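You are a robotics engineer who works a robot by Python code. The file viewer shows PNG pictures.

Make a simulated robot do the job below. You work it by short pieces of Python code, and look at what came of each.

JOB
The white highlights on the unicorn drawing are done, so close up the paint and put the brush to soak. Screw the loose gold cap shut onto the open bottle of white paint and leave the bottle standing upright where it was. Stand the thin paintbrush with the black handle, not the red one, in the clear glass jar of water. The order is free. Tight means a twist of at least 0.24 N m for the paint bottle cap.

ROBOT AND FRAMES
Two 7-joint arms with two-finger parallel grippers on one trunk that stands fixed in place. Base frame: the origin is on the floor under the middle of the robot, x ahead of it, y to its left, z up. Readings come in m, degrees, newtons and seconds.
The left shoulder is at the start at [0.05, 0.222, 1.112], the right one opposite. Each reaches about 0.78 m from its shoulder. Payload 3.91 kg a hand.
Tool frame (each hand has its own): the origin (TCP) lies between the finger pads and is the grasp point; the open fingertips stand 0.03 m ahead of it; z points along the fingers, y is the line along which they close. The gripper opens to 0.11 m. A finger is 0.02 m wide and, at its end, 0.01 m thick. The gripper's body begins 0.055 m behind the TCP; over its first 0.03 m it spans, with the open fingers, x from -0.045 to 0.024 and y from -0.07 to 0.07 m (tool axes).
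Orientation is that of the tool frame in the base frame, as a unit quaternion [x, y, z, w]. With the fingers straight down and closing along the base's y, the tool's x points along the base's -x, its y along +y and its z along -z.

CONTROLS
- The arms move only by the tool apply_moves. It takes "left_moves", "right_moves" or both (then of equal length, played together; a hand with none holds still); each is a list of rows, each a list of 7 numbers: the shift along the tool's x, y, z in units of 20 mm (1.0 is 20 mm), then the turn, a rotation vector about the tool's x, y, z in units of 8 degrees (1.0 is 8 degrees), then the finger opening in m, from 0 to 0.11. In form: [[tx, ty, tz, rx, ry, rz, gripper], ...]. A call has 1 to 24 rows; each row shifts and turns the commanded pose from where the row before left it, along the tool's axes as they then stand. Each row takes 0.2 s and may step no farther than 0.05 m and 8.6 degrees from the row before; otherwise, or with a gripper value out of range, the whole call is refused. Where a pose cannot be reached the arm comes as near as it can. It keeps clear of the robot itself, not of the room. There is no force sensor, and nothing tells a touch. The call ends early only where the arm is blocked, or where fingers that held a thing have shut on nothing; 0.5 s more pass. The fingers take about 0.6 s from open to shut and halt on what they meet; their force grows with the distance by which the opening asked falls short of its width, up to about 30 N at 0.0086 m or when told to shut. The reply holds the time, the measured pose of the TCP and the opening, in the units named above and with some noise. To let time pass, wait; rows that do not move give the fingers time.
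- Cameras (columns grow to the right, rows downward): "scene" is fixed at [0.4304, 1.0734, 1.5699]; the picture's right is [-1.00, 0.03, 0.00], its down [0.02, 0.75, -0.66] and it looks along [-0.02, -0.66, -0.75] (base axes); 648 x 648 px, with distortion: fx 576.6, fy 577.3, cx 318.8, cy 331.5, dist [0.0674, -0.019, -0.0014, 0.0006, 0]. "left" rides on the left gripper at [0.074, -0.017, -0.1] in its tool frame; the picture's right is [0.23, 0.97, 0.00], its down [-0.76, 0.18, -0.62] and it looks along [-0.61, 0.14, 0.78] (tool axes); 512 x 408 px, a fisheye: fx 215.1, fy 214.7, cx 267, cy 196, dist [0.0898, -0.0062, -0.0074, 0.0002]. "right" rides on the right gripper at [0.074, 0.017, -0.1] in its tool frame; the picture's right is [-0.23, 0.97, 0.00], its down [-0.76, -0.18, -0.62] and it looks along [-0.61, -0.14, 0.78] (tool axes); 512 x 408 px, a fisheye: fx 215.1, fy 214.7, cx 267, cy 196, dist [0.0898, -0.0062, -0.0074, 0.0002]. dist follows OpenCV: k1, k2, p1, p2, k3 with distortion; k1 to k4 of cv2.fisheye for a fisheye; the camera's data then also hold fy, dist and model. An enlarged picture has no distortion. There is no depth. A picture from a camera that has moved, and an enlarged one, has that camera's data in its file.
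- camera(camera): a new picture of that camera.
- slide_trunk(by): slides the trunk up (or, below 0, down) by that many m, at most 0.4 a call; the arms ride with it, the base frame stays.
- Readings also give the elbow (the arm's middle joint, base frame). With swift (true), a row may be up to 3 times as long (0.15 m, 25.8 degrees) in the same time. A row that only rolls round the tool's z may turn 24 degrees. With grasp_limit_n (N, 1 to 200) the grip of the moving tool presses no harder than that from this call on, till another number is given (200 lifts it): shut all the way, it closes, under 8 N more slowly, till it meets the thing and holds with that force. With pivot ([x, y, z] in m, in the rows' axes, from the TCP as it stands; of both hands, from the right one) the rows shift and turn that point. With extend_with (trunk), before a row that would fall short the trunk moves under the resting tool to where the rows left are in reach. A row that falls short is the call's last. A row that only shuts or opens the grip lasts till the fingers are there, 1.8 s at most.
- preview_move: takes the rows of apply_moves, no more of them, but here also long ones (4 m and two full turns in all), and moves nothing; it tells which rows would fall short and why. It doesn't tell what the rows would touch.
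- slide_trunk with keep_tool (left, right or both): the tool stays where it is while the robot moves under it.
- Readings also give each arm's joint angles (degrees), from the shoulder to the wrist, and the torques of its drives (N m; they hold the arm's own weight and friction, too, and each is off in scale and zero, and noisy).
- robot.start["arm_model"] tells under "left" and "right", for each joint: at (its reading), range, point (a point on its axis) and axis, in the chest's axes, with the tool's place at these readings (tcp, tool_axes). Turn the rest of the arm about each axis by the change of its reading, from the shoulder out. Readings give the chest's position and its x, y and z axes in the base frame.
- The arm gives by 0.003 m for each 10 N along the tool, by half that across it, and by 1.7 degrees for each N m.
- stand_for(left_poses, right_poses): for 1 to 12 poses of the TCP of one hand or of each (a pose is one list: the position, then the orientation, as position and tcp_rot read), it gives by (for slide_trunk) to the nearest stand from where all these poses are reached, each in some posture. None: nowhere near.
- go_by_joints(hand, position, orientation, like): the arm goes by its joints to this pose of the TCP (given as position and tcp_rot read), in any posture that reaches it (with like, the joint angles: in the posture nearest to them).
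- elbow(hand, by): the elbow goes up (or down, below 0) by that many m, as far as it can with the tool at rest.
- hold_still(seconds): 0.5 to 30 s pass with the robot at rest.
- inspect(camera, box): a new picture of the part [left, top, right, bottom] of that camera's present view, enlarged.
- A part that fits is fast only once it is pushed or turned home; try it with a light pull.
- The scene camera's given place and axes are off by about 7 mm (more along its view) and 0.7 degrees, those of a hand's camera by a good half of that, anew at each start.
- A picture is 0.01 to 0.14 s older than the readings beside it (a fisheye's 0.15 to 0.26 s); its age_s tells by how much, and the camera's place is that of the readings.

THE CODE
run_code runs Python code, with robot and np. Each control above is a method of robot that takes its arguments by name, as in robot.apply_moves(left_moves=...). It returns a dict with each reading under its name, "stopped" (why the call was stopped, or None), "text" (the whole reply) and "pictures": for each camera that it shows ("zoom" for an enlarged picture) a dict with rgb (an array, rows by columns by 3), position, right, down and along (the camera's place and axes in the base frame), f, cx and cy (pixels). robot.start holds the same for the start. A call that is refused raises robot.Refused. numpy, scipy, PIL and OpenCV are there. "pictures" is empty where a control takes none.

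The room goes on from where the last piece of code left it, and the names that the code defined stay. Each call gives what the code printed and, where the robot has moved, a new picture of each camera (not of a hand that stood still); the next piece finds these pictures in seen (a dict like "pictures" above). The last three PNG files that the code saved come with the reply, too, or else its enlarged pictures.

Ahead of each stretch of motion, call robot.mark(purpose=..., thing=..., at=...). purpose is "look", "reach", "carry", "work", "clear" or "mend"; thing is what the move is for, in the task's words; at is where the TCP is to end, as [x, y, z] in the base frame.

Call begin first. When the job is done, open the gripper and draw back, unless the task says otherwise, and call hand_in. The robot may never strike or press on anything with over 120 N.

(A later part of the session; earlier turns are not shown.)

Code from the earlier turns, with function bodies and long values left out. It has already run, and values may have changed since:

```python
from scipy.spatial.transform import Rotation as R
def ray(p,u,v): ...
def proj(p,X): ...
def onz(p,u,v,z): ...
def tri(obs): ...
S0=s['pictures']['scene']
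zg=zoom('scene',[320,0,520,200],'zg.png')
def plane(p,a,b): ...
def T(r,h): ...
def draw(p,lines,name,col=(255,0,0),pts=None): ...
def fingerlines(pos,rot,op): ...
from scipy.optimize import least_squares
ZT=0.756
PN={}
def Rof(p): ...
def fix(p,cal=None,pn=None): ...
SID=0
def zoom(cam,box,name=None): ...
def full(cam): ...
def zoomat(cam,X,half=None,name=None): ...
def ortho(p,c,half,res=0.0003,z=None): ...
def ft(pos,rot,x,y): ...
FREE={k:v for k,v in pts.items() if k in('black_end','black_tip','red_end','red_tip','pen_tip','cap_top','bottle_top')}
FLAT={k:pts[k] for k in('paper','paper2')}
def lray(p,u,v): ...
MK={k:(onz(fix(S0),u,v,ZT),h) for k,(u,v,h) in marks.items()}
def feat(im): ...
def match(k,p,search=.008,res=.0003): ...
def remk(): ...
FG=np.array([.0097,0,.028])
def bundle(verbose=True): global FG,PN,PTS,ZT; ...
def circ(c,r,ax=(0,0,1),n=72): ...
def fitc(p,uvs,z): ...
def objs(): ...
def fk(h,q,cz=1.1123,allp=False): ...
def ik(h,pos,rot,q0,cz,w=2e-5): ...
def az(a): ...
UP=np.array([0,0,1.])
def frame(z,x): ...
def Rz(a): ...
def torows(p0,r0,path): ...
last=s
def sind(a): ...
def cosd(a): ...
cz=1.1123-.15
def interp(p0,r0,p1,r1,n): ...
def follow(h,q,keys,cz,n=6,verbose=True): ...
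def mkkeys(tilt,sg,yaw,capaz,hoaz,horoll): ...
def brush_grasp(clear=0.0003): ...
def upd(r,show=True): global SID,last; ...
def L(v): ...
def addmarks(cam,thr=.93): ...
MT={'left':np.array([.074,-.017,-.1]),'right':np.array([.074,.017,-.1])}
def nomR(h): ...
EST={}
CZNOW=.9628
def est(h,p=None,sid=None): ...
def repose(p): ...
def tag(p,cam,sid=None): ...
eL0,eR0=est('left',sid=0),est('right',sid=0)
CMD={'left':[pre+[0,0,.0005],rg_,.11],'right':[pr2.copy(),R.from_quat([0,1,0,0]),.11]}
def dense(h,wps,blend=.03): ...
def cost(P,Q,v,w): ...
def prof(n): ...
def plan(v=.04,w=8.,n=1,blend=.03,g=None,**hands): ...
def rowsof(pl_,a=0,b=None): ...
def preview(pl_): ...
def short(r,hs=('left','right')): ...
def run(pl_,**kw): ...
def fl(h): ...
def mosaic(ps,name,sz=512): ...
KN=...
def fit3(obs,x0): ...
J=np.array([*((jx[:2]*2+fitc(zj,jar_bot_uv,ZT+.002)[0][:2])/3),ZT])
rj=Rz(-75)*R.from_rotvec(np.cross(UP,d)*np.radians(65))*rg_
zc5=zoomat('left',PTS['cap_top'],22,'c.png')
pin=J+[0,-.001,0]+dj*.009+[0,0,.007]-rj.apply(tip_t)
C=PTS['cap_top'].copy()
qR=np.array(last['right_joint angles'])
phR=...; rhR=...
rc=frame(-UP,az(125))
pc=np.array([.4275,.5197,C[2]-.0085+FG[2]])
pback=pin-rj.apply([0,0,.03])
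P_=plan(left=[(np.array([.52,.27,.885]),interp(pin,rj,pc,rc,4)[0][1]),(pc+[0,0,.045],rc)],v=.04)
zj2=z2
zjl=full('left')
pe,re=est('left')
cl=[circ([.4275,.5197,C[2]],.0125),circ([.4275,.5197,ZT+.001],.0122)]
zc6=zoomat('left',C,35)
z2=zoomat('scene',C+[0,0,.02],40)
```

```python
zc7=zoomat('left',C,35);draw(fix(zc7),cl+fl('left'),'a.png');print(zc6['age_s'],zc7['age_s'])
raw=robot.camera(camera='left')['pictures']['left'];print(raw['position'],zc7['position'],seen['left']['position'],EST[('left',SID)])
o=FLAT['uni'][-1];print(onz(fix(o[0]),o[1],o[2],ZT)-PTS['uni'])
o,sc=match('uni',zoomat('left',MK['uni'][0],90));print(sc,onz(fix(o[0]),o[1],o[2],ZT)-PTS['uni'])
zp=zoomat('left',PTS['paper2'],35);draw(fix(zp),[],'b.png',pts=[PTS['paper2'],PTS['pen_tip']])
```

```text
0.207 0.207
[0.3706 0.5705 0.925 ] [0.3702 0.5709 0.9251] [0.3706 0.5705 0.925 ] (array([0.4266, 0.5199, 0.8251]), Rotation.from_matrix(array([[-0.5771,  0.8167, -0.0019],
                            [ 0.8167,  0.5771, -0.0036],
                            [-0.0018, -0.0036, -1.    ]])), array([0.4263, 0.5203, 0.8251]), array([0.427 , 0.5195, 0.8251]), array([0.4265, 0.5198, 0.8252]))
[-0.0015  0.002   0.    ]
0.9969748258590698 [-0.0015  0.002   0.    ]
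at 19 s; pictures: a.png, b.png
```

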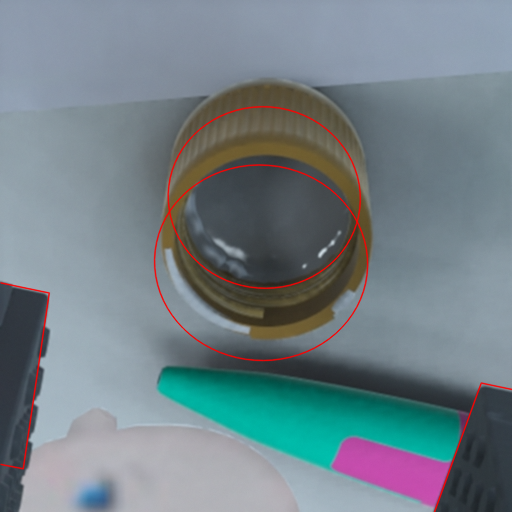

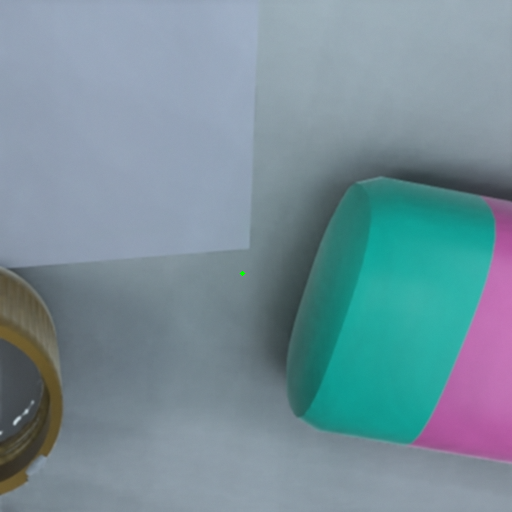

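```python
FREE['cap_top']+=[(zc6,267.5,237.5)];FLAT['paper2']+=[(zp,249,248)]
KN+=[(z2,377,196,(*est('left'),-1,-1,.0401),.0007,False),(z2,434,254,(*est('left'),1,-1,.0401),.0007,False)]
bundle()
print({k:((v[:3]*1000).round(1),np.degrees(v[3:]).round(2)) for k,v in PN.items()})
```

```text
known left 0.1; known left 0.12; known left 0.21; known left 0.32; known right 0.2; known right 0.18; known right 0.08; known right 0.29; known scene 0.32; known scene 0.68; known scene 0.84; known scene 1.36; known right 1.29; known scene 0.74; known left 0.12; known left 0.24; known left 0.49; known scene 0.73; known scene 0.28; black_end [0.3206 0.2833 0.7427] [0.4, 0.12, 0.21, 0.42, 0.19, 0.24, 0.31]
black_tip [0.4634 0.1836 0.7439] [0.48, 0.57, 0.13, 0.09, 0.53, 0.29]
red_end [0.4028 0.2733 0.7422] [0.49, 0.36, 0.71, 0.31, 0.19, 0.18]
red_tip [0.5241 0.3991 0.7436] [0.14, 0.06, 0.15]
pen_tip [0.4351 0.4926 0.7473] [0.17, 0.36, 0.46]
cap_top [0.4267 0.5209 0.7591] [0.68, 0.36, 0.07, 0.17]
bottle_top [0.5058 0.8359 0.8275] [0.1, 0.3]
paper2 [0.441  0.5575 0.74  ] [0.17, 0.68, 0.56, 0.18]
splash [0.5286 0.2475 0.74  ] [0.1, 0.14, 0.01, 0.05]
doll1 [0.4439 0.4551 0.74  ] [0.23, 0.26, 0.18, 0.14, 0.1, 0.13, 0.17]
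uni [0.3372 0.5401 0.74  ] [0.13, 0.18, 0.1, 0.17, 0.07, 0.05]
doll2 [0.299  0.6826 0.74  ] [0.15, 0.26]
uni2 [0.1939 0.8475 0.74  ] [0.04, 0.07, 0.11]
scene [ -0.9184   3.8936 -13.5044] [-0.2446 -0.4188  0.3012] sd [1.922  1.8963 1.2943] [0.0973 0.1049 0.0696]
left [ 3.9902 -4.7556  1.5001] [ 0.1991 -0.0526 -0.3854] sd [0.242  0.5035 0.5836] [0.081  0.0748 0.0747]
right [0.4161 1.7847 4.9258] [ 0.0481 -0.2221 -0.2299] sd [0.3673 0.62   0.716 ] [0.1362 0.1108 0.0863]
ZT 0.7400489265388697 0.0006713580346307712 FG [0.0097 0.0008 0.0289] [0.0001 0.0002 0.0007] cost 42.730124474734225
{('left', 0): (array([ 0.1, -0.1, -0.2]), array([ 0.04,  0.1 , -0.  ])), ('left', 1): (array([-0. ,  0.1,  0.2]), array([-0.06, -0.04,  0.01])), ('left', 2): (array([-0. , -0.5,  0.2]), array([ 0.15,  0.  , -0.04])), ('left', 3): (array([ 0. ,  0.1, -0.3]), array([-0.05, -0.  ,  0.  ])), ('left', 5): (array([-0.2,  0.1, -0.1]), array([ 0.03, -0.12, -0.12])), ('left', 6): (array([ 0.2, -0.2,  0. ]), array([0.05, 0.07, 0.1 ])), ('left', 8): (array([-0.2,  0.8,  0.2]), array([-0.21, -0.05,  0.01])), ('right', 0): (array([-0.,  0., -0.]), array([-0.01,  0.01, -0.03])), ('right', 3): (array([-0.1, -0. ,  0. ]), array([ 0.01, -0.04, -0.01]))}
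at 19 s; pictures: none, as the robot has not moved
```

```python
def settle(pl_,k=1): return {h:p+[p[-1]]*k for h,p in pl_.items()}
pc=np.array([.4276,.5205,.780])
run(settle(plan(left=[(pc,rc)],v=.016)))
pe,re=est('left');print(pe-CMD['left'][0])
C=np.array([.4269,.5206,.7593])
cl=[circ(C,.0124),circ([*C[:2],ZT+.001],.0122)]
zc8=zoomat('left',C,40);draw(fix(zc8),cl+fl('left'),'a.png')
z2=zoomat('scene',C+[0,0,.01],40);draw(fix(z2),cl+fl('left'),'b.png')
```

```text
t 19.9 stopped None chest [0.0003, 0.0005, 0.962]
  left [0.4276, 0.5204, 0.7793] d [ 0.  -0.1 -0.7] rot err [-0.05  0.15  0.13] open 0.0401 q [109.8, 75.4, -114.0, 77.5, 95.9, -86.5, -54.0] tau [8.43, -4.85, 5.64, -1.11, -0.04, 0.05, -0.06] elbow [0.1374, 0.5063, 0.9832]
{"left joints allow a turn about the tool's z of": [110.0, -220.0]}
[ 0.0001 -0.0002 -0.0007]
at 20 s; pictures: scene, left, a.png, b.png
```

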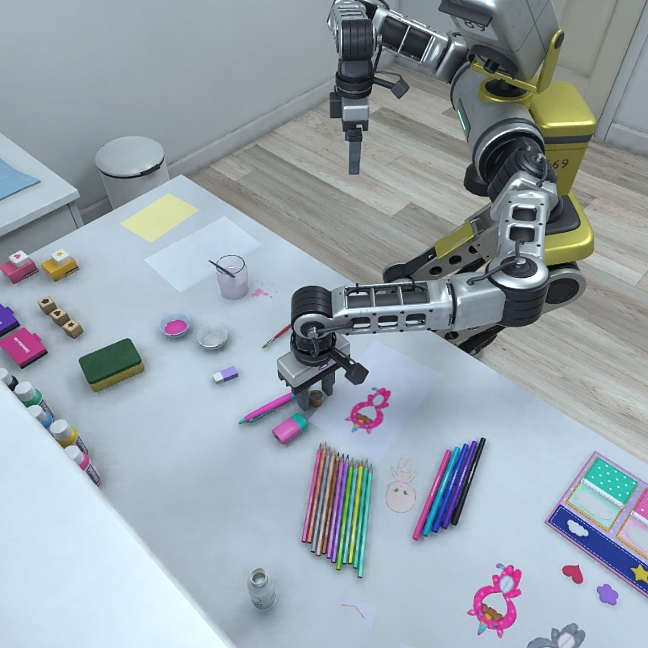

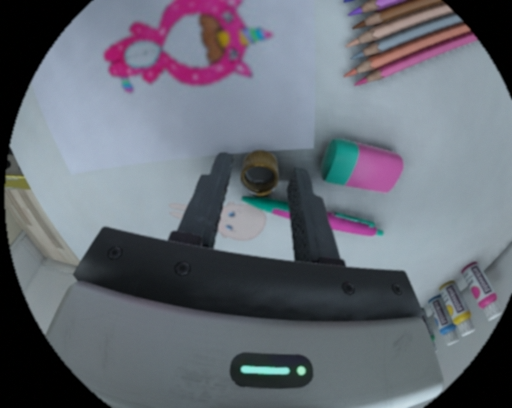

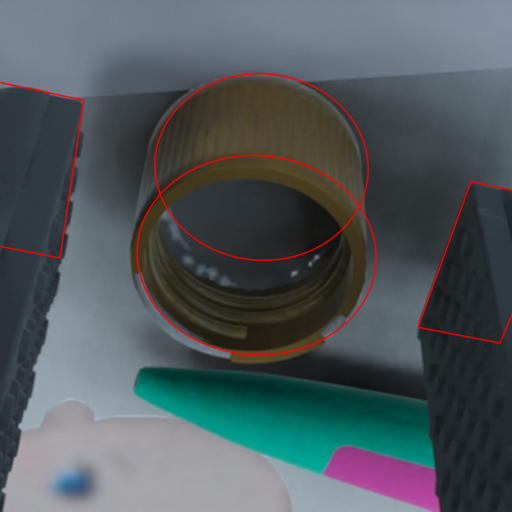

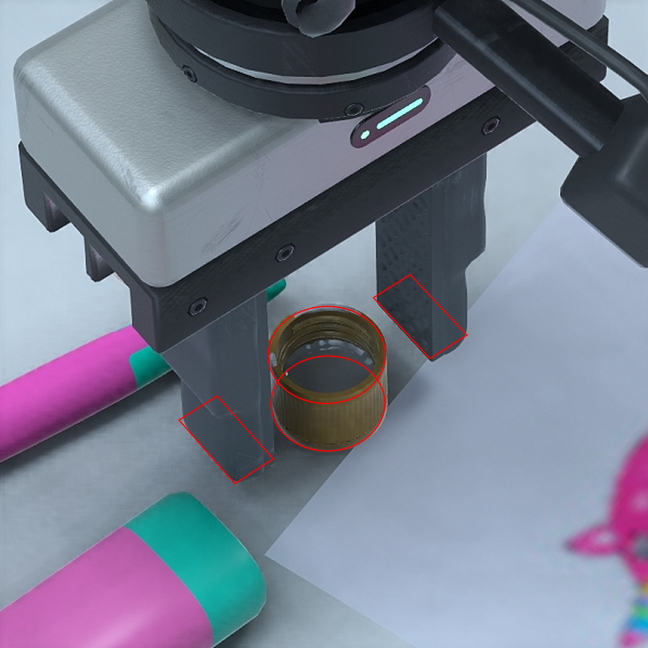

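```python
addmarks('left');FREE['cap_top']+=[(zc8,249,263)]
run({'left':[(pc,rc,0.)]},grasp_limit_n=15)
HOAZ=-75;H=np.array([.41,.27,.90])
rhL=frame(az(HOAZ),UP);phL=H-.029*az(HOAZ)
robot.mark(purpose='carry',thing='gold cap',at=L(phL))
run(plan(left=[(pc+[0,-.008,.06],rc)],v=.025))
q0=np.array(last['left_joint angles'])
qh,e=ik('left',phL,rhL,np.array([103,81,-111,100,3,60,-95.]),CZNOW);print(qh,e)
for t in np.linspace(0,1,9):
    p,M,P,A=fk('left',q0+(qh-q0)*t,CZNOW,True);print(p,M[:,2],P[3],P[5])
pe,re=est('left')
zc9=zoomat('left',pe+re.apply([0,0,.025]),40,'a.png')
```

```text
mount [ 0.0739 -0.0171 -0.1   ]
splash 0; doll1 0.369; uni 0.997; 
t 21.1 stopped None chest [0.0003, 0.0005, 0.962]
  left [0.4277, 0.5204, 0.7793] d [ 0.1 -0.1 -0.7] rot err [-0.05  0.15  0.13] open 0.0246 q [109.7, 75.4, -114.0, 77.5, 95.9, -86.5, -54.0] tau [8.77, -4.67, 5.56, -0.92, -0.06, 0.02, -0.02] elbow [0.1374, 0.5063, 0.9832]
{"left joints allow a turn about the tool's z of": [110.0, -220.0]}
t 22.3 stopped None chest [0.0003, 0.0005, 0.9621]
  left [0.4274, 0.5135, 0.8399] d [-0.2  1.  -0.1] rot err [-0.05  0.15  0.13] open 0.0246 q [117.6, 74.2, -112.9, 77.4, 96.4, -95.5, -52.9] tau [8.42, -5.59, 5.68, -0.57, -0.14, -0.09, 0.01] elbow [0.1416, 0.5024, 1.0021]
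{"left joints allow a turn about the tool's z of": [120.0, -220.0]}
[ 100.1464   89.2726 -112.0672  100.8722    3.7129   63.802  -103.0992] 1.3040631755481818e-06
[0.4276 0.513  0.8403] [-0.0042 -0.0021 -1.    ] [0.1412 0.5036 1.0017] [0.4283 0.5134 1.0303]
[0.4807 0.5415 0.8327] [ 0.3066  0.163  -0.9378] [0.1342 0.5067 0.9943] [0.4224 0.5105 1.0108]
[0.5282 0.5562 0.8473] [ 0.5938  0.2573 -0.7624] [0.1267 0.5095 0.9874] [0.4154 0.5074 0.9922]
[0.5638 0.5478 0.876 ] [ 0.8238  0.2316 -0.5174] [0.1187 0.512  0.981 ] [0.4073 0.5038 0.9744]
[0.5809 0.5136 0.9074] [ 0.962   0.0719 -0.2633] [0.1103 0.5141 0.9754] [0.3981 0.5    0.9575]
[0.5741 0.4587 0.9302] [ 0.979  -0.1951 -0.0594] [0.1015 0.516  0.9703] [0.3881 0.4958 0.9415]
[0.5405 0.3947 0.9368] [ 0.8593 -0.5087  0.054 ] [0.0924 0.5175 0.966 ] [0.3772 0.4914 0.9266]
[0.4813 0.3364 0.9254] [ 0.6089 -0.7905  0.0664] [0.083  0.5187 0.9623] [0.3656 0.4866 0.9128]
[0.4025 0.298  0.9   ] [ 0.2588 -0.9659 -0.    ] [0.0734 0.5196 0.9594] [0.3533 0.4815 0.9001]
at 22 s; pictures: scene, left, a.png
```

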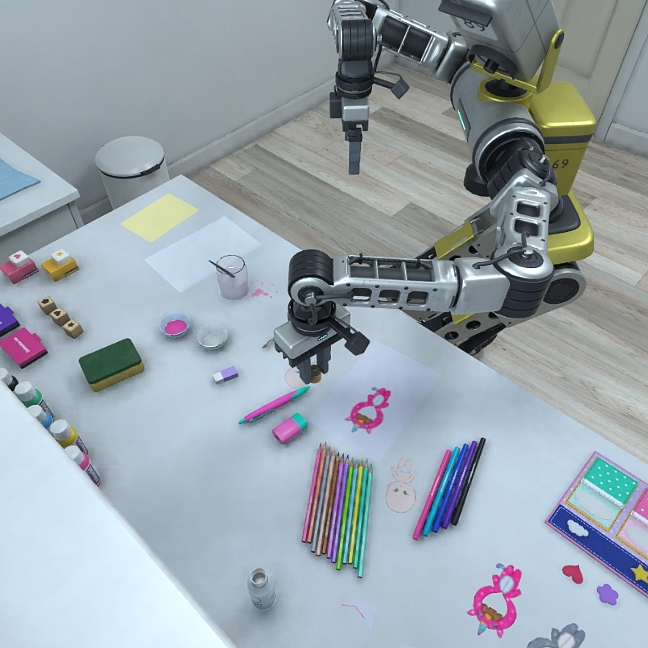

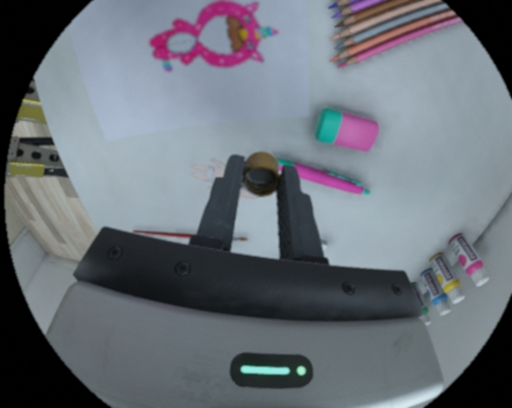

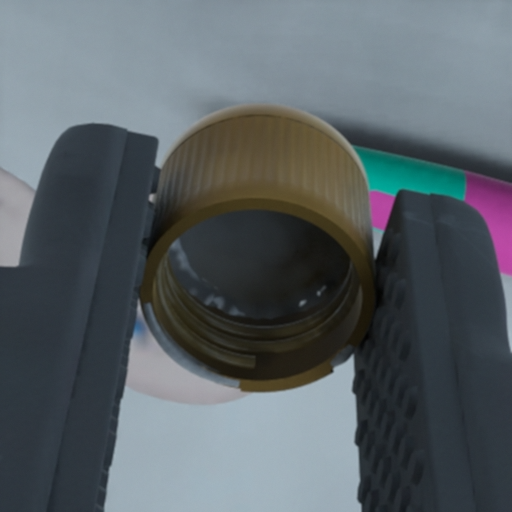

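```python
addmarks('left')
r=upd(robot.go_by_joints(hand='left',position=L(phL),orientation=L(rhL.as_quat()),like=L(qh)),False)
CMD['left']=[phL,rhL,0.];short(r)
rhR=frame(-az(HOAZ),rhL.apply([0,1,0]));phR=H+.029*az(HOAZ)
P_=settle(plan(right=[(phR+.04*az(HOAZ),rhR)],g={'right':lambda u:.11-.07*min(1,u*1.2)}))
print(len(P_['right']),preview({'right':P_['right']+[(phR,rhR,.04)]}))
```

```text
mount [ 0.0736 -0.0164 -0.0999]
splash 0.007; doll1 0.129; uni 0.985; 
Traceback (most recent call last):
  File "code29", line 3, in <module>
    r=upd(robot.go_by_joints(hand='left',position=L(phL),orientation=L(rhL.as_quat()),like=L(qh)),False)
          ~~~~~~~~~~~~~~~~~~^^^^^^^^^^^^^^^^^^^^^^^^^^^^^^^^^^^^^^^^^^^^^^^^^^^^^^^^^^^^^^^^^^^^^
Refused: it found no way there; nothing moved
at 22 s; pictures: scene, 196_zoom.png, 198_zoom.png, 200_zoom.png
```

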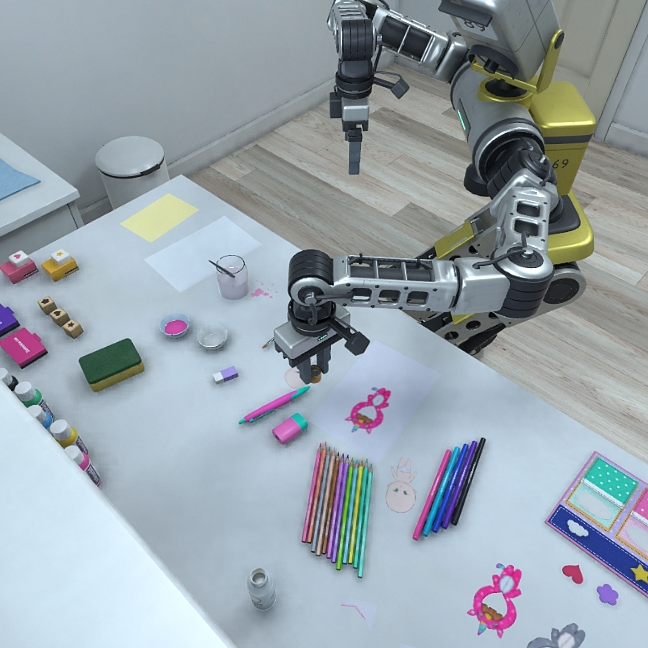

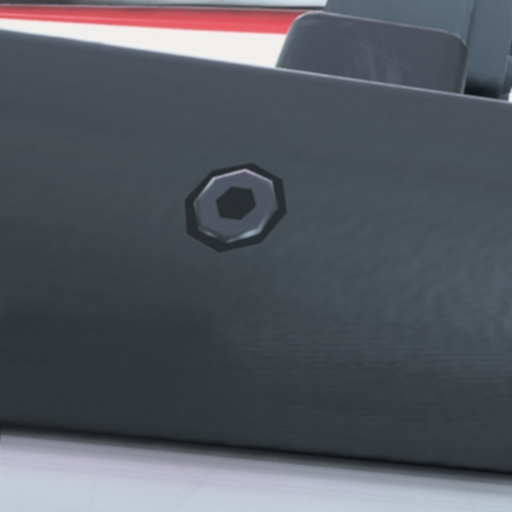

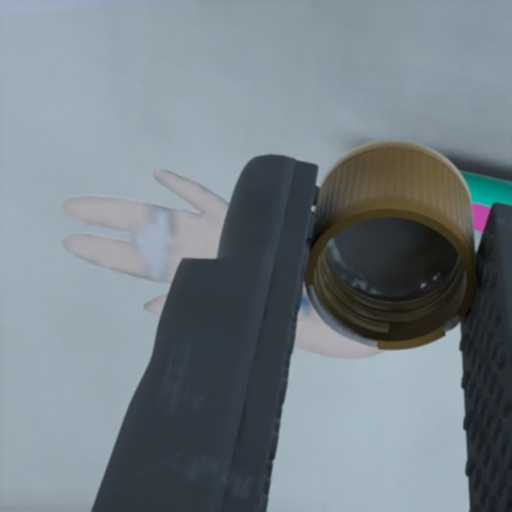

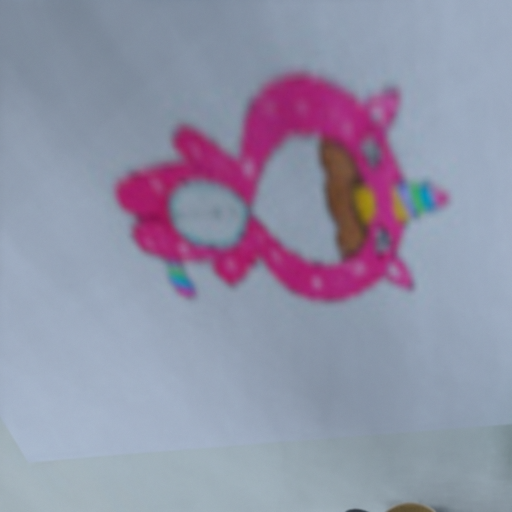

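```python
def wristpath(h,q0,q1,p1,r1,bulge,n=24):
    p0,r0=CMD[h][:2];out=[];q=q0.copy()
    pa,Ma=fk(h,q0,CZNOW);e0=(r0*R.from_matrix(Ma).inv()).as_rotvec()
    for t in np.arange(1,n+1)/n:
        qt=q0+(q1-q0)*t;pt=p0+(p1-p0)*t+np.array(bulge)*4*t*(1-t)
        so=least_squares(lambda a:np.r_[fk(h,np.r_[a,qt[4:]],CZNOW)[0]-pt,1e-4*(a-qt[:4])],qt[:4],x_scale=30)
        q=np.r_[so.x,qt[4:]];M=fk(h,q,CZNOW)[1]
        out.append((pt,R.from_rotvec(e0*(1-t))*R.from_matrix(M),q))
    out[-1]=(p1,r1,q1);return out
wp=wristpath('left',q0,qh,phL,rhL,[.05,0,.02])
for w in wp[::3]: print(w[0],w[1].apply([0,0,1]),w[2].round())
rhR=frame(-az(HOAZ),rhL.apply([0,1,0]));phR=H+.029*az(HOAZ)
P_=settle(plan(left=wp,right=[(phR+.04*az(HOAZ),rhR)],w=8.4,blend=0,g={'right':lambda u:.11-.07*min(1,u*1.2)}))
n=len(P_['left']);print(n,preview(P_))
for roll in (-150,120):
    rows=rowsof({'left':P_['left'][1:-1]})['left_moves']
    print(roll,len(rows),robot.preview_move(left_moves=rows+[[0,0,0,0,0,roll/8,0]])['text'])
```

```text
[0.4345 0.5036 0.8457] [ 0.1599  0.0264 -0.9868] [ 119.   79. -112.   86.   93.  -89.  -55.]
[0.4512 0.4768 0.8611] [ 0.5547  0.0509 -0.8305] [ 119.   90. -108.  105.   81.  -69.  -61.]
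[0.4616 0.4499 0.874 ] [ 0.797   0.0153 -0.6038] [ 115.   98. -108.  116.   69.  -49.  -68.]
[0.4658 0.4231 0.8844] [ 0.9234 -0.0809 -0.3751] [ 111.  102. -109.  121.   58.  -29.  -74.]
[0.4637 0.3963 0.8924] [ 0.9576 -0.2309 -0.1722] [ 107.  103. -112.  122.   46.   -9.  -80.]
[0.4553 0.3695 0.8978] [ 0.9042 -0.4269 -0.0145] [ 103.  103. -114.  119.   35.   11.  -86.]
[0.4407 0.3427 0.9007] [ 0.7541 -0.6526  0.0736] [ 101.  100. -114.  113.   23.   31.  -93.]
[0.4199 0.3159 0.9011] [ 0.4946 -0.8667  0.0654] [ 100.   94. -114.  106.   11.   51.  -99.]
27 every row is in reach
Traceback (most recent call last):
  File "code30", line 18, in <module>
    print(roll,len(rows),robot.preview_move(left_moves=rows+[[0,0,0,0,0,roll/8,0]])['text'])
                         ~~~~~~~~~~~~~~~~~~^^^^^^^^^^^^^^^^^^^^^^^^^^^^^^^^^^^^^^^^
Refused: the rows must be a list of 1 to 24 entries
at 22 s; pictures: scene
```

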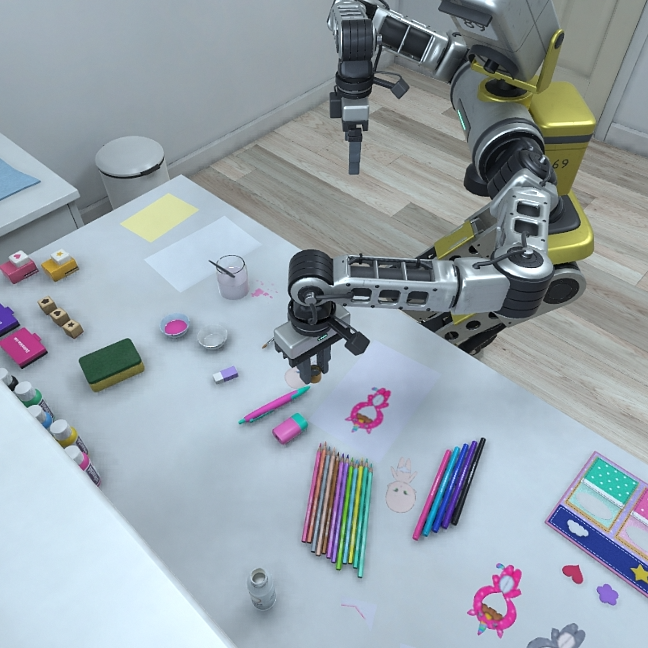

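```python
def prof(n):
    return np.minimum(1,np.minimum(np.arange(n)+.8,np.arange(n)[::-1]+.7)/1.8) if n>2 else np.ones(n)
for bul in (.05,.09):
    wp=wristpath('left',q0,qh,phL,rhL,[bul,0,.02])
    P_=plan(left=wp,right=[(phR+.04*az(HOAZ),rhR)],w=8.55,blend=0,g={'right':lambda u:.11-.07*min(1,u*1.2)})
    n=len(P_['left']);print(bul,n,preview(P_),[w[2].round() for w in wp[5::6]])
    for roll in (-170,120):
        rows=rowsof({'left':P_['left'][max(0,n-23):]})['left_moves']
        print(roll,len(rows),robot.preview_move(left_moves=rows+[[0,0,0,0,0,roll/8,0]])['text'])
```

```text
0.05 25 every row is in reach [array([ 117.,   96., -108.,  113.,   73.,  -56.,  -65.]), array([ 108.,  103., -111.,  122.,   50.,  -16.,  -78.]), array([ 101.,  101., -114.,  115.,   27.,   24.,  -91.]), array([ 100.,   89., -112.,  101.,    4.,   64., -103.])]
-170 23 every row is in reach
120 23 left hand would fall short: row 24 (row 24: joint 7 at its end (1 is at the shoulder); short by 0.0 m and 50.0 degrees; another posture of the arm reaches the last pose; with extend_with the robot looks for a place from which the rows are in reach)
0.09 25 every row is in reach [array([ 117.,   88., -109.,  107.,   73.,  -56.,  -65.]), array([ 109.,   94., -112.,  114.,   50.,  -16.,  -78.]), array([ 102.,   95., -115.,  110.,   27.,   24.,  -91.]), array([ 100.,   89., -112.,  101.,    4.,   64., -103.])]
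-170 23 every row is in reach
120 23 left hand would fall short: row 24 (row 24: joint 7 at its end (1 is at the shoulder); short by 0.0 m and 50.0 degrees; another posture of the arm reaches the last pose; with extend_with the robot looks for a place from which the rows are in reach)
at 22 s; pictures: scene
```

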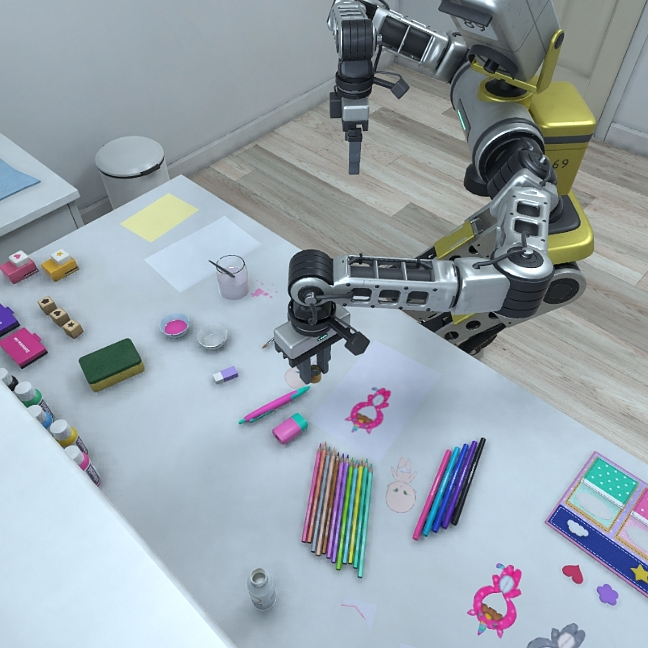

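```python
HOAZ=-68
rhL=frame(az(HOAZ),UP);phL=H-.029*az(HOAZ)
rhR=frame(-az(HOAZ),rhL.apply([0,1,0]));phR=H+.029*az(HOAZ)
qh,e=ik('left',phL,rhL,np.array([103,81,-111,100,3,60,-95.]),CZNOW)
wp=wristpath('left',q0,qh,phL,rhL,[.06,0,.02])
P_=plan(left=wp,right=[(phR+.04*az(HOAZ),rhR)],w=8.55,blend=0,n=24,g={'right':lambda u:.11-.07*min(1,u*1.2)})
n=len(P_['left']);t1=preview(P_)
t2=robot.preview_move(left_moves=rowsof({'left':P_['left'][max(0,n-23):]})['left_moves']+[[0,0,0,0,0,-170/8,0]])['text']
t3=preview({'right':P_['right']+[(phR,rhR,.04)]})
print(n,t1,t2,t3)
assert n<=24 and t1==t2==t3=='every row is in reach'
robot.mark(purpose='carry',thing='gold cap',at=L(phL))
run(P_)
za1=zoomat('left',H,45,'a.png');za2=zoomat('right',H,40,'b.png');za3=zoomat('scene',H,45,'c.png')
```

```text
24 every row is in reach every row is in reach every row is in reach
t 27.6 stopped None chest [0.0003, 0.0005, 0.9611]
  left [0.3999, 0.2967, 0.8987] d [ 0.7636 -0.1883 -1.3   ] rot err [ 0.25  0.22 -0.03] open 0.0246 q [87.3, 93.8, -99.1, 107.0, 4.3, 55.3, -103.6] tau [5.73, -0.35, 5.89, 0.04, 0.76, 0.2, -0.01] elbow [0.0494, 0.5214, 0.9588]
  right [0.4335, 0.2053, 0.8994] d [-2.3479 -0.7243 -0.6   ] rot err [ 0.05 -0.24  0.1 ] open 0.039 q [61.0, -6.2, -50.7, 61.3, -56.4, 63.9, -161.2] tau [14.03, -1.42, 4.28, 4.73, 0.77, -0.36, 0.15] elbow [0.3156, -0.1771, 0.83]
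{"left joints allow a turn about the tool's z of": [70.0, -270.0], "right joints allow a turn about the tool's z of": [360.0, -10.0]}
at 28 s; pictures: scene, right, left, a.png, b.png, c.png
```

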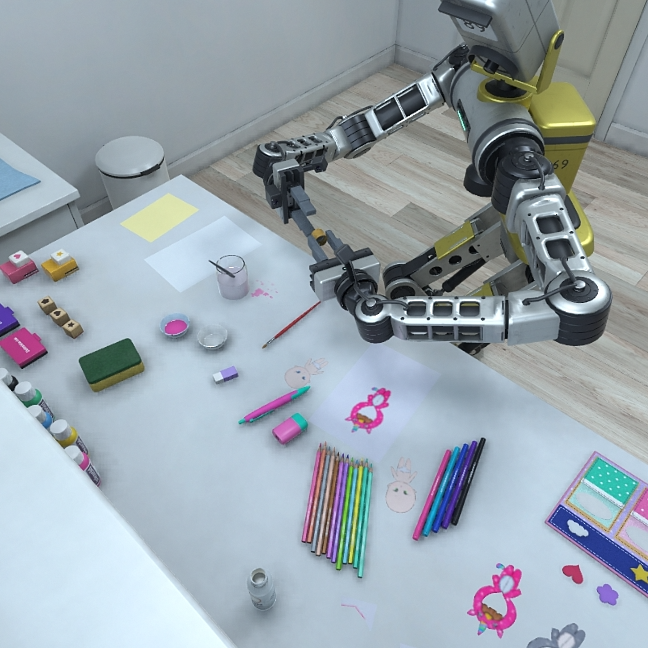

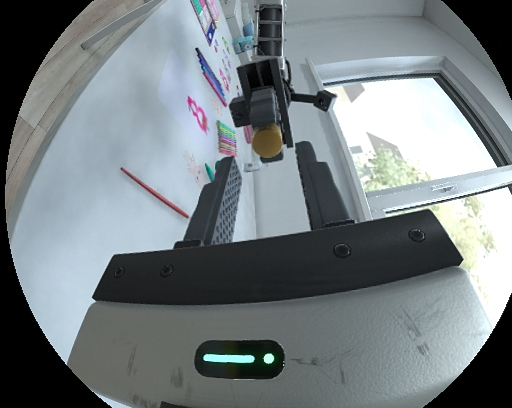

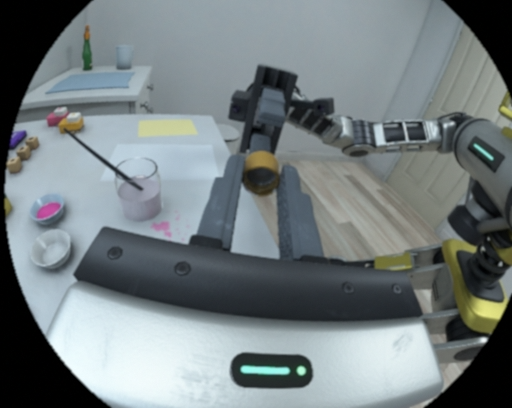

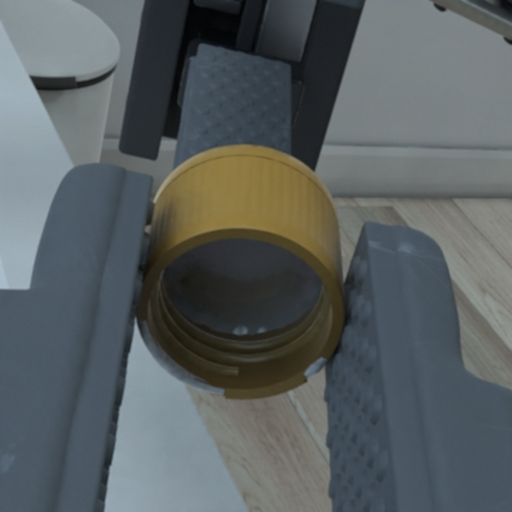

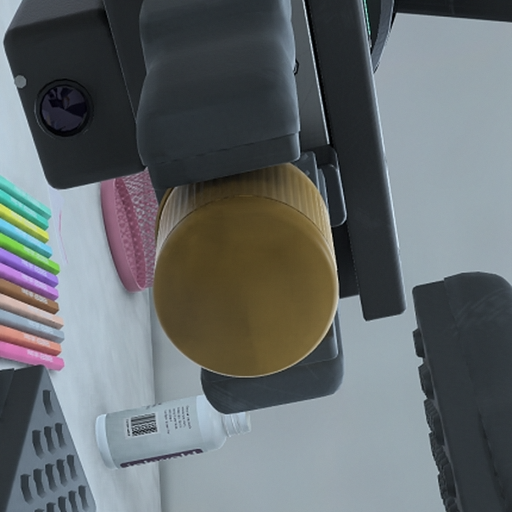

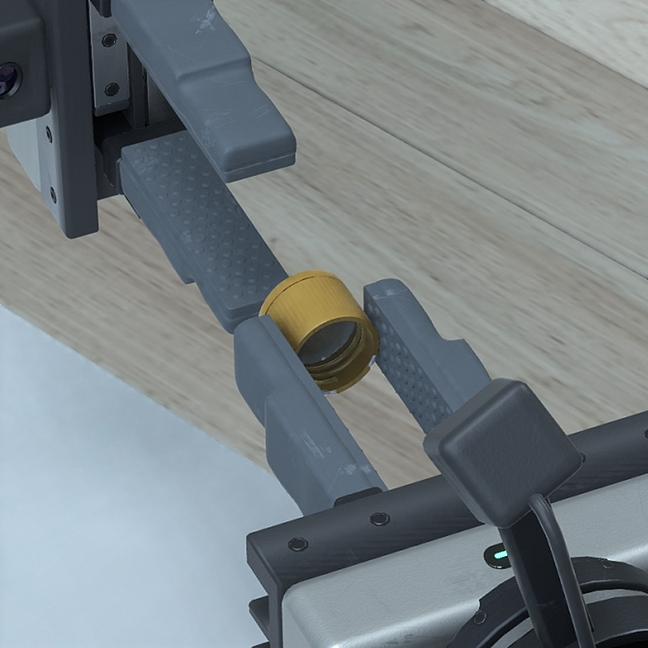

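```python
eL=est('left');eR=est('right');print(eL[0]-CMD['left'][0],eR[0]-CMD['right'][0])
FREE['bottle_top']+=[(za2,250,421)]
KN+=[(za3,363,286,(*eL,1,1,.0246),.0007,False),(za3,226,182,(*eR,-1,1,.039),.0007,False),(za3,296,164,(*eR,1,1,.039),.0007,False)]
bundle(False)
def capl(e,c,sg,hh=.0192):
    a=e[1].apply([0,0,sg]);c=e[0]+e[1].apply(c);return [circ(c,.0123,a),circ(c+hh*a,.0116,a)]
cL=np.array([-.0002,0,.0198])
ln=capl(eL,cL,1)+fl('left')+fl('right')
draw(fix(za1),ln,'a.png');draw(fix(za2),ln,'b.png');draw(fix(za3),ln,'c.png');
print(eR[1].inv().apply(eL[0]+eL[1].apply(cL)-eR[0]))
```

```text
[ 0.0012  0.0007 -0.0005] [-0.0014 -0.0005 -0.0011]
scene [ -0.7652   3.2306 -13.0497] [-0.2585 -0.4216  0.3325] sd [1.7566 1.7671 1.0779] [0.0951 0.0972 0.0578]
left [ 4.0717 -4.6652  1.2104] [ 0.1736 -0.0849 -0.368 ] sd [0.2369 0.3453 0.4848] [0.078  0.0714 0.0659]
right [0.6635 2.0214 4.5589] [ 0.0699 -0.3107 -0.2292] sd [0.3326 0.4135 0.5931] [0.0986 0.094  0.0823]
ZT 0.7405126531987347 0.0004715687422140287 FG [0.0097 0.0008 0.0287] [0.0001 0.0002 0.0004] cost 46.46752187937517
[-0.0029  0.0003  0.0782]
at 28 s; pictures: a.png, b.png, c.png
```

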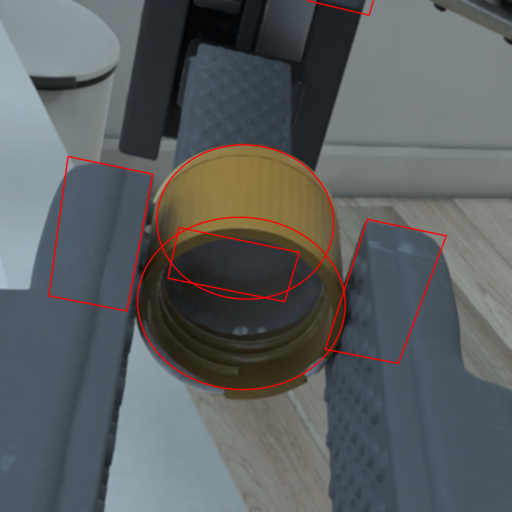

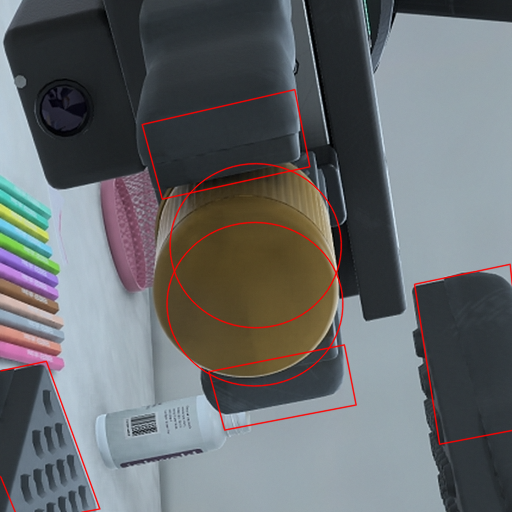

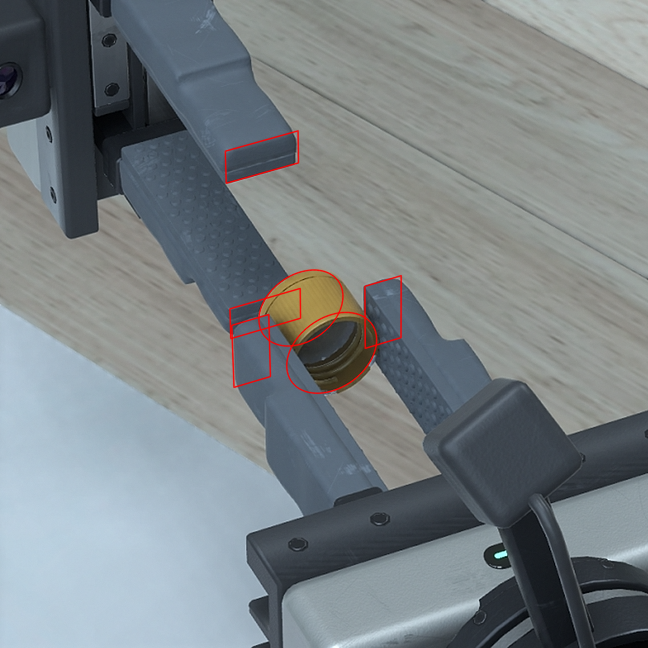

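```python
ph2=CMD['right'][0]+rhR.apply([-.002,-.0005,.0428])
robot.mark(purpose='reach',thing='gold cap',at=L(ph2))
run(settle(plan(right=[(ph2,rhR)],v=.014)))
eL=est('left');eR=est('right');print(eL[0]-CMD['left'][0],eR[0]-CMD['right'][0])
cL=np.array([-.0007,0,.0189])
print(eR[1].inv().apply(eL[0]+eL[1].apply(cL)-eR[0]))
za1=zoomat('left',H,45);za2=zoomat('right',H,45);za3=zoomat('scene',H,40)
cR=np.array([0,0,.036])
ln=capl(eR,cR,-1,.0198)+fl('left')+fl('right')
draw(fix(za1),ln,'a.png');draw(fix(za2),ln,'b.png');draw(fix(za3),ln,'c.png');
```

```text
t 29.0 stopped None chest [0.0003, 0.0005, 0.9611]
  right [0.4225, 0.2434, 0.8984] d [ 0.8309 -3.057  -1.1   ] rot err [-0.1  -0.35 -0.14] open 0.039 q [61.8, -11.9, -52.1, 57.3, -57.9, 61.0, -162.1] tau [14.31, -2.73, 4.19, 4.53, 0.67, -0.37, 0.11] elbow [0.3059, -0.1454, 0.8344]
{"right joints allow a turn about the tool's z of": [360.0, -10.0]}
[ 0.0012  0.0004 -0.0004] [ 0.0004 -0.0019 -0.0007]
[0.0004 0.0002 0.0382]
at 29 s; pictures: scene, right, left, a.png, b.png, c.png
```

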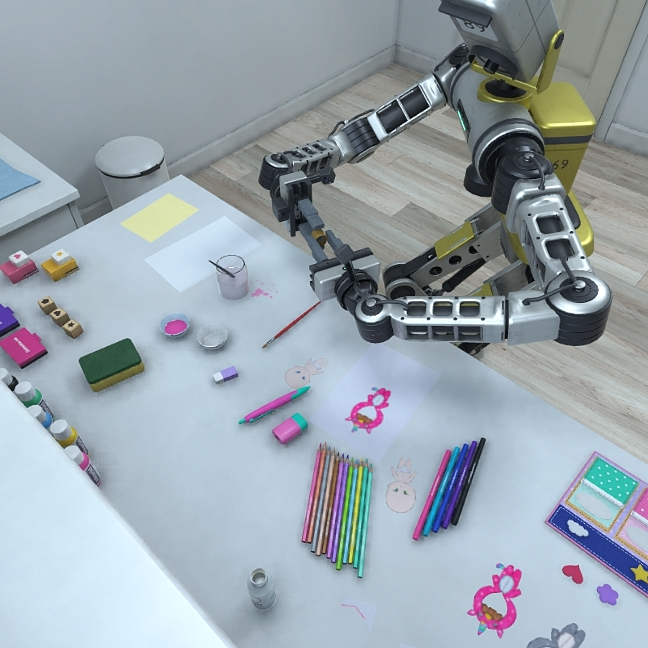

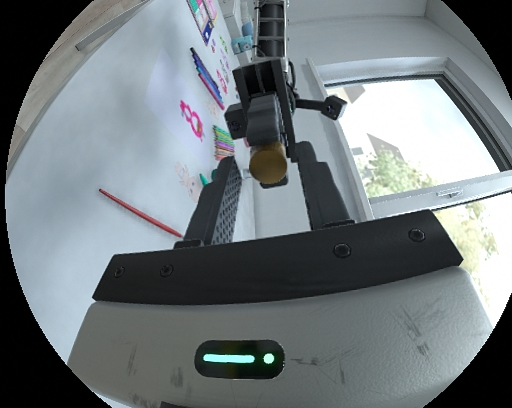

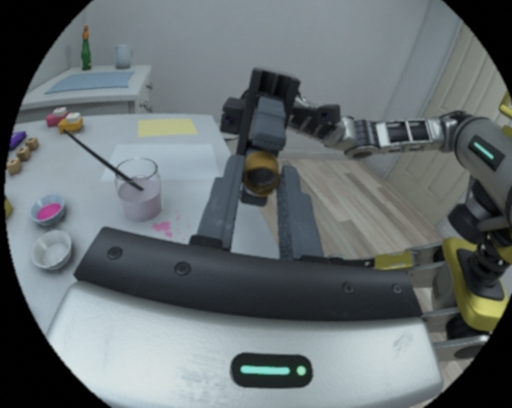

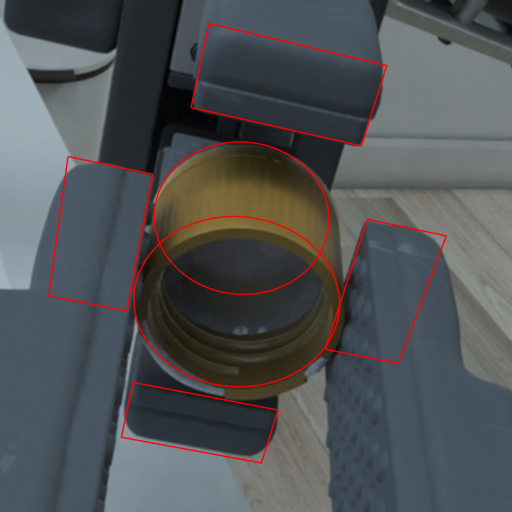

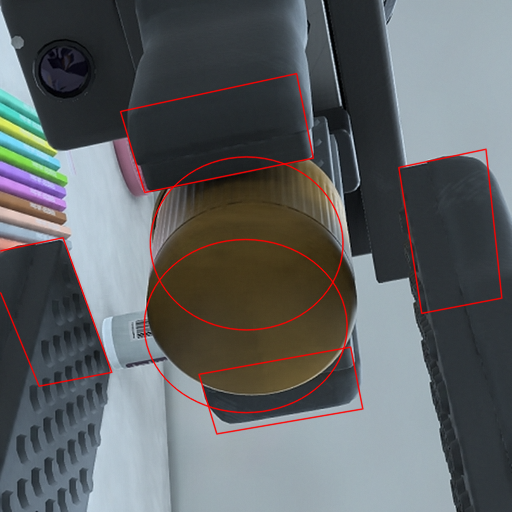

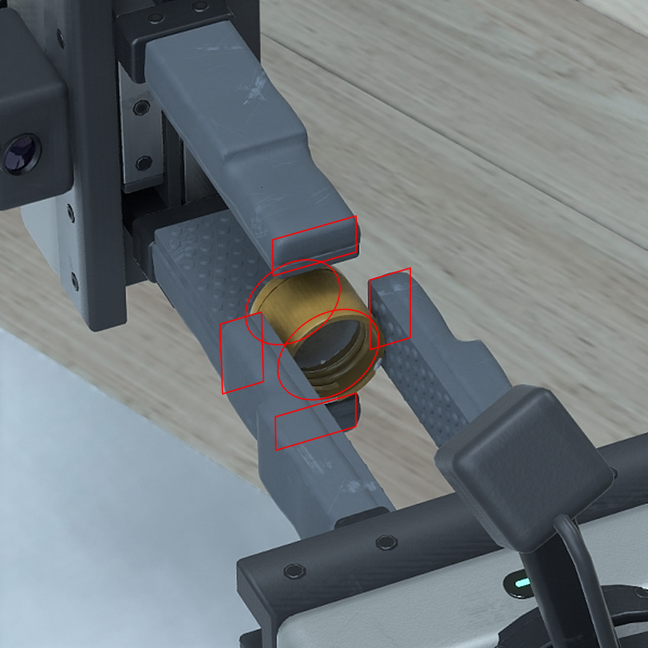

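```python
ph3=ph2+rhR.apply([.0004,.0003,.002])
run({'right':[(ph3,rhR,.04),(ph3,rhR,0.)]},grasp_limit_n=20)
short(last,['left'])
eL=est('left');eR=est('right')
za1=zoomat('left',H,45);za2=zoomat('right',H,45);za3=zoomat('scene',H,40)
ln=capl(eR,cR,-1,.0198)
draw(fix(za1),ln,'a.png');draw(fix(za2),ln,'b.png');draw(fix(za3),ln,'c.png');
objs()
```

```text
t 30.2 stopped None chest [0.0003, 0.0005, 0.9611]
  right [0.4212, 0.2466, 0.8991] d [ 0.651  -1.5615 -0.7   ] rot err [-0.03 -0.25 -0.08] open 0.0246 q [61.7, -12.0, -52.2, 57.4, -57.9, 60.7, -162.0] tau [13.62, -2.18, 3.62, 4.7, 0.67, -0.27, 0.11] elbow [0.3059, -0.1454, 0.8344]
{"right joints allow a turn about the tool's z of": [360.0, -10.0]}
t 30.2 stopped None chest [0.0003, 0.0005, 0.9611]
  left [0.3999, 0.2966, 0.8986] d [ 0.7636 -0.2883 -1.4   ] rot err [ 0.16  0.09 -0.03] open 0.0246 q [87.3, 93.8, -99.2, 107.1, 4.3, 55.2, -103.5] tau [5.78, 0.02, 6.19, 0.14, 0.82, 0.28, -0.01] elbow [0.0494, 0.5214, 0.9588]
{"right joints allow a turn about the tool's z of": [360.0, -10.0]}
cap (array([0.4268, 0.5198, 0.0125]), np.float64(0.0002732311778257026)) (array([0.4265, 0.5212, 0.0121]), np.float64(0.0003160988631701108)) 0.019181257148631725
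bottle (array([0.5058, 0.8354, 0.0097]), np.float64(0.00015262991708228472)) (array([0.5063, 0.835 , 0.0167]), np.float64(0.00013631061698580332)) 0.08800337645326206
jar [0.5839 0.24   0.8111] (array([0.5847, 0.2394, 0.0283]), np.float64(0.0001658862858840912)) (array([0.5827, 0.2433, 0.0293]), np.float64(7.82652376250352e-05)) 0.07063031987548318
at 30 s; pictures: scene, right, left, a.png, b.png, c.png
```

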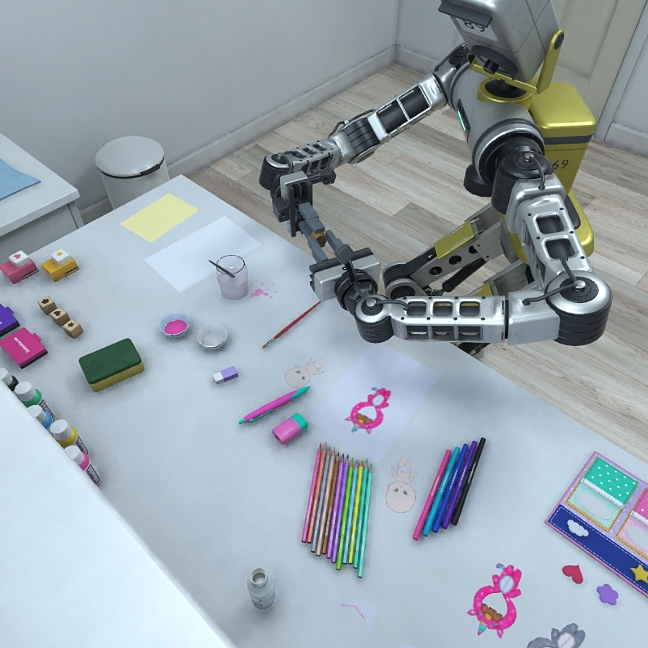

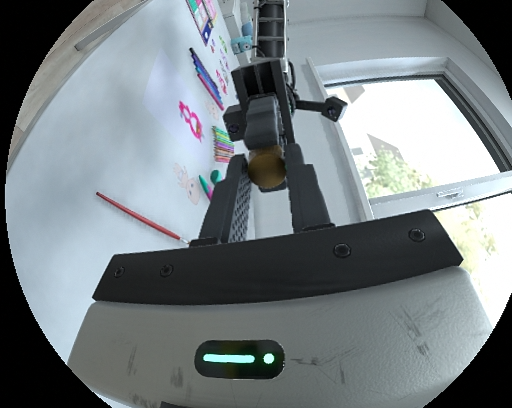

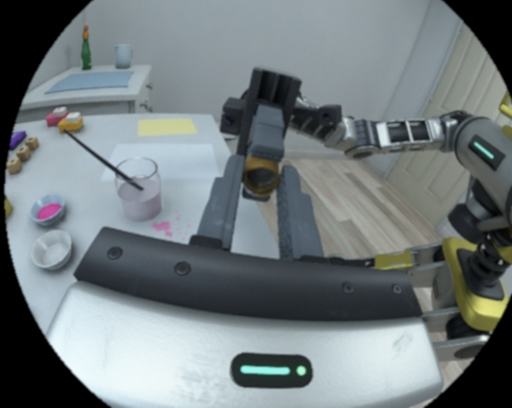

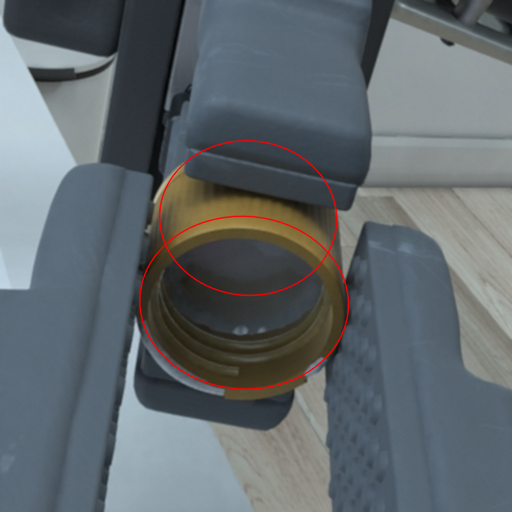

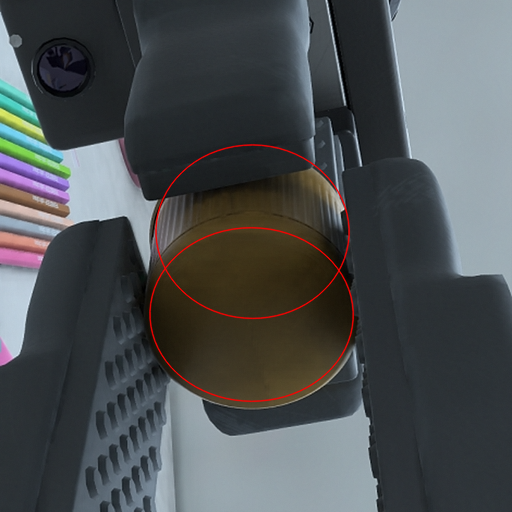

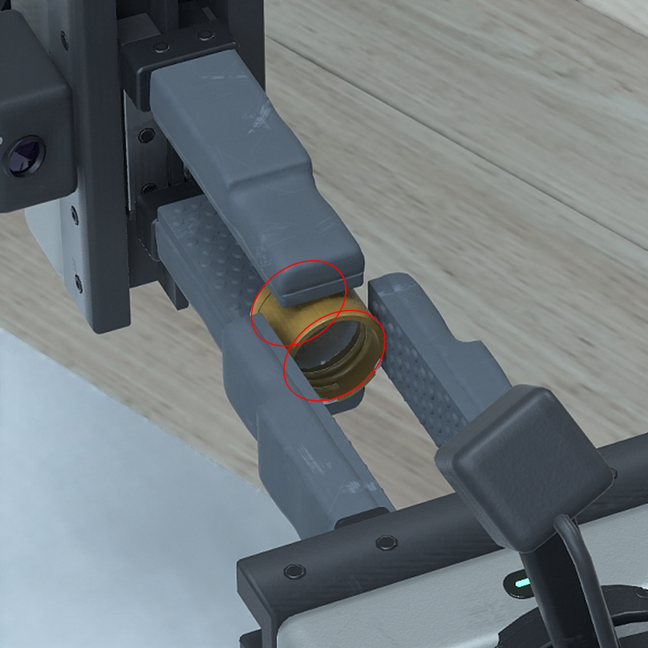

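```python
def box(e,lo,hi,Rm=None,c=(0,0,0)):
    import itertools
    out=[];V=np.array(list(itertools.product(*zip(lo,hi))))
    W=V if Rm is None else V@Rm.T
    for i in range(8):
        for j in range(i):
            if (V[i]!=V[j]).sum()==1: out.append(e[0]+e[1].apply(np.array([W[i],W[j]])+c))
    return out
def body(e,h): return box(e,[-.045,-.028,-.105],[-.024,.028,-.072])+box(e,[-.021,-.068,-.074],[.021,.068,-.055])+box(e,[-.013,-.013,-.026],[.013,.013,0],nomR(h),MT[h])
tag(zg,'scene')
draw(fix(zg),body(eL0,'left')+body(eR0,'right'),'a.png')
zz=zoomat('right',eL[0]+eL[1].apply([0.01,0,-.07]),70);draw(fix(zz),body(eL,'left'),'b.png')
zz=zoomat('scene',H,90);draw(fix(zz),body(eL,'left')+body(eR,'right'),'c.png')
for uv in [(305,541),(330,560),(360,577),(323,443),(372,465)]: print(onz(fix(S0),*uv,ZT+.004))
```

```text
[0.4489 0.762  0.7445]
[0.414  0.7899 0.7445]
[0.3735 0.8141 0.7445]
[0.4169 0.6034 0.7445]
[0.3406 0.6456 0.7445]
at 30 s; pictures: a.png, b.png, c.png
```

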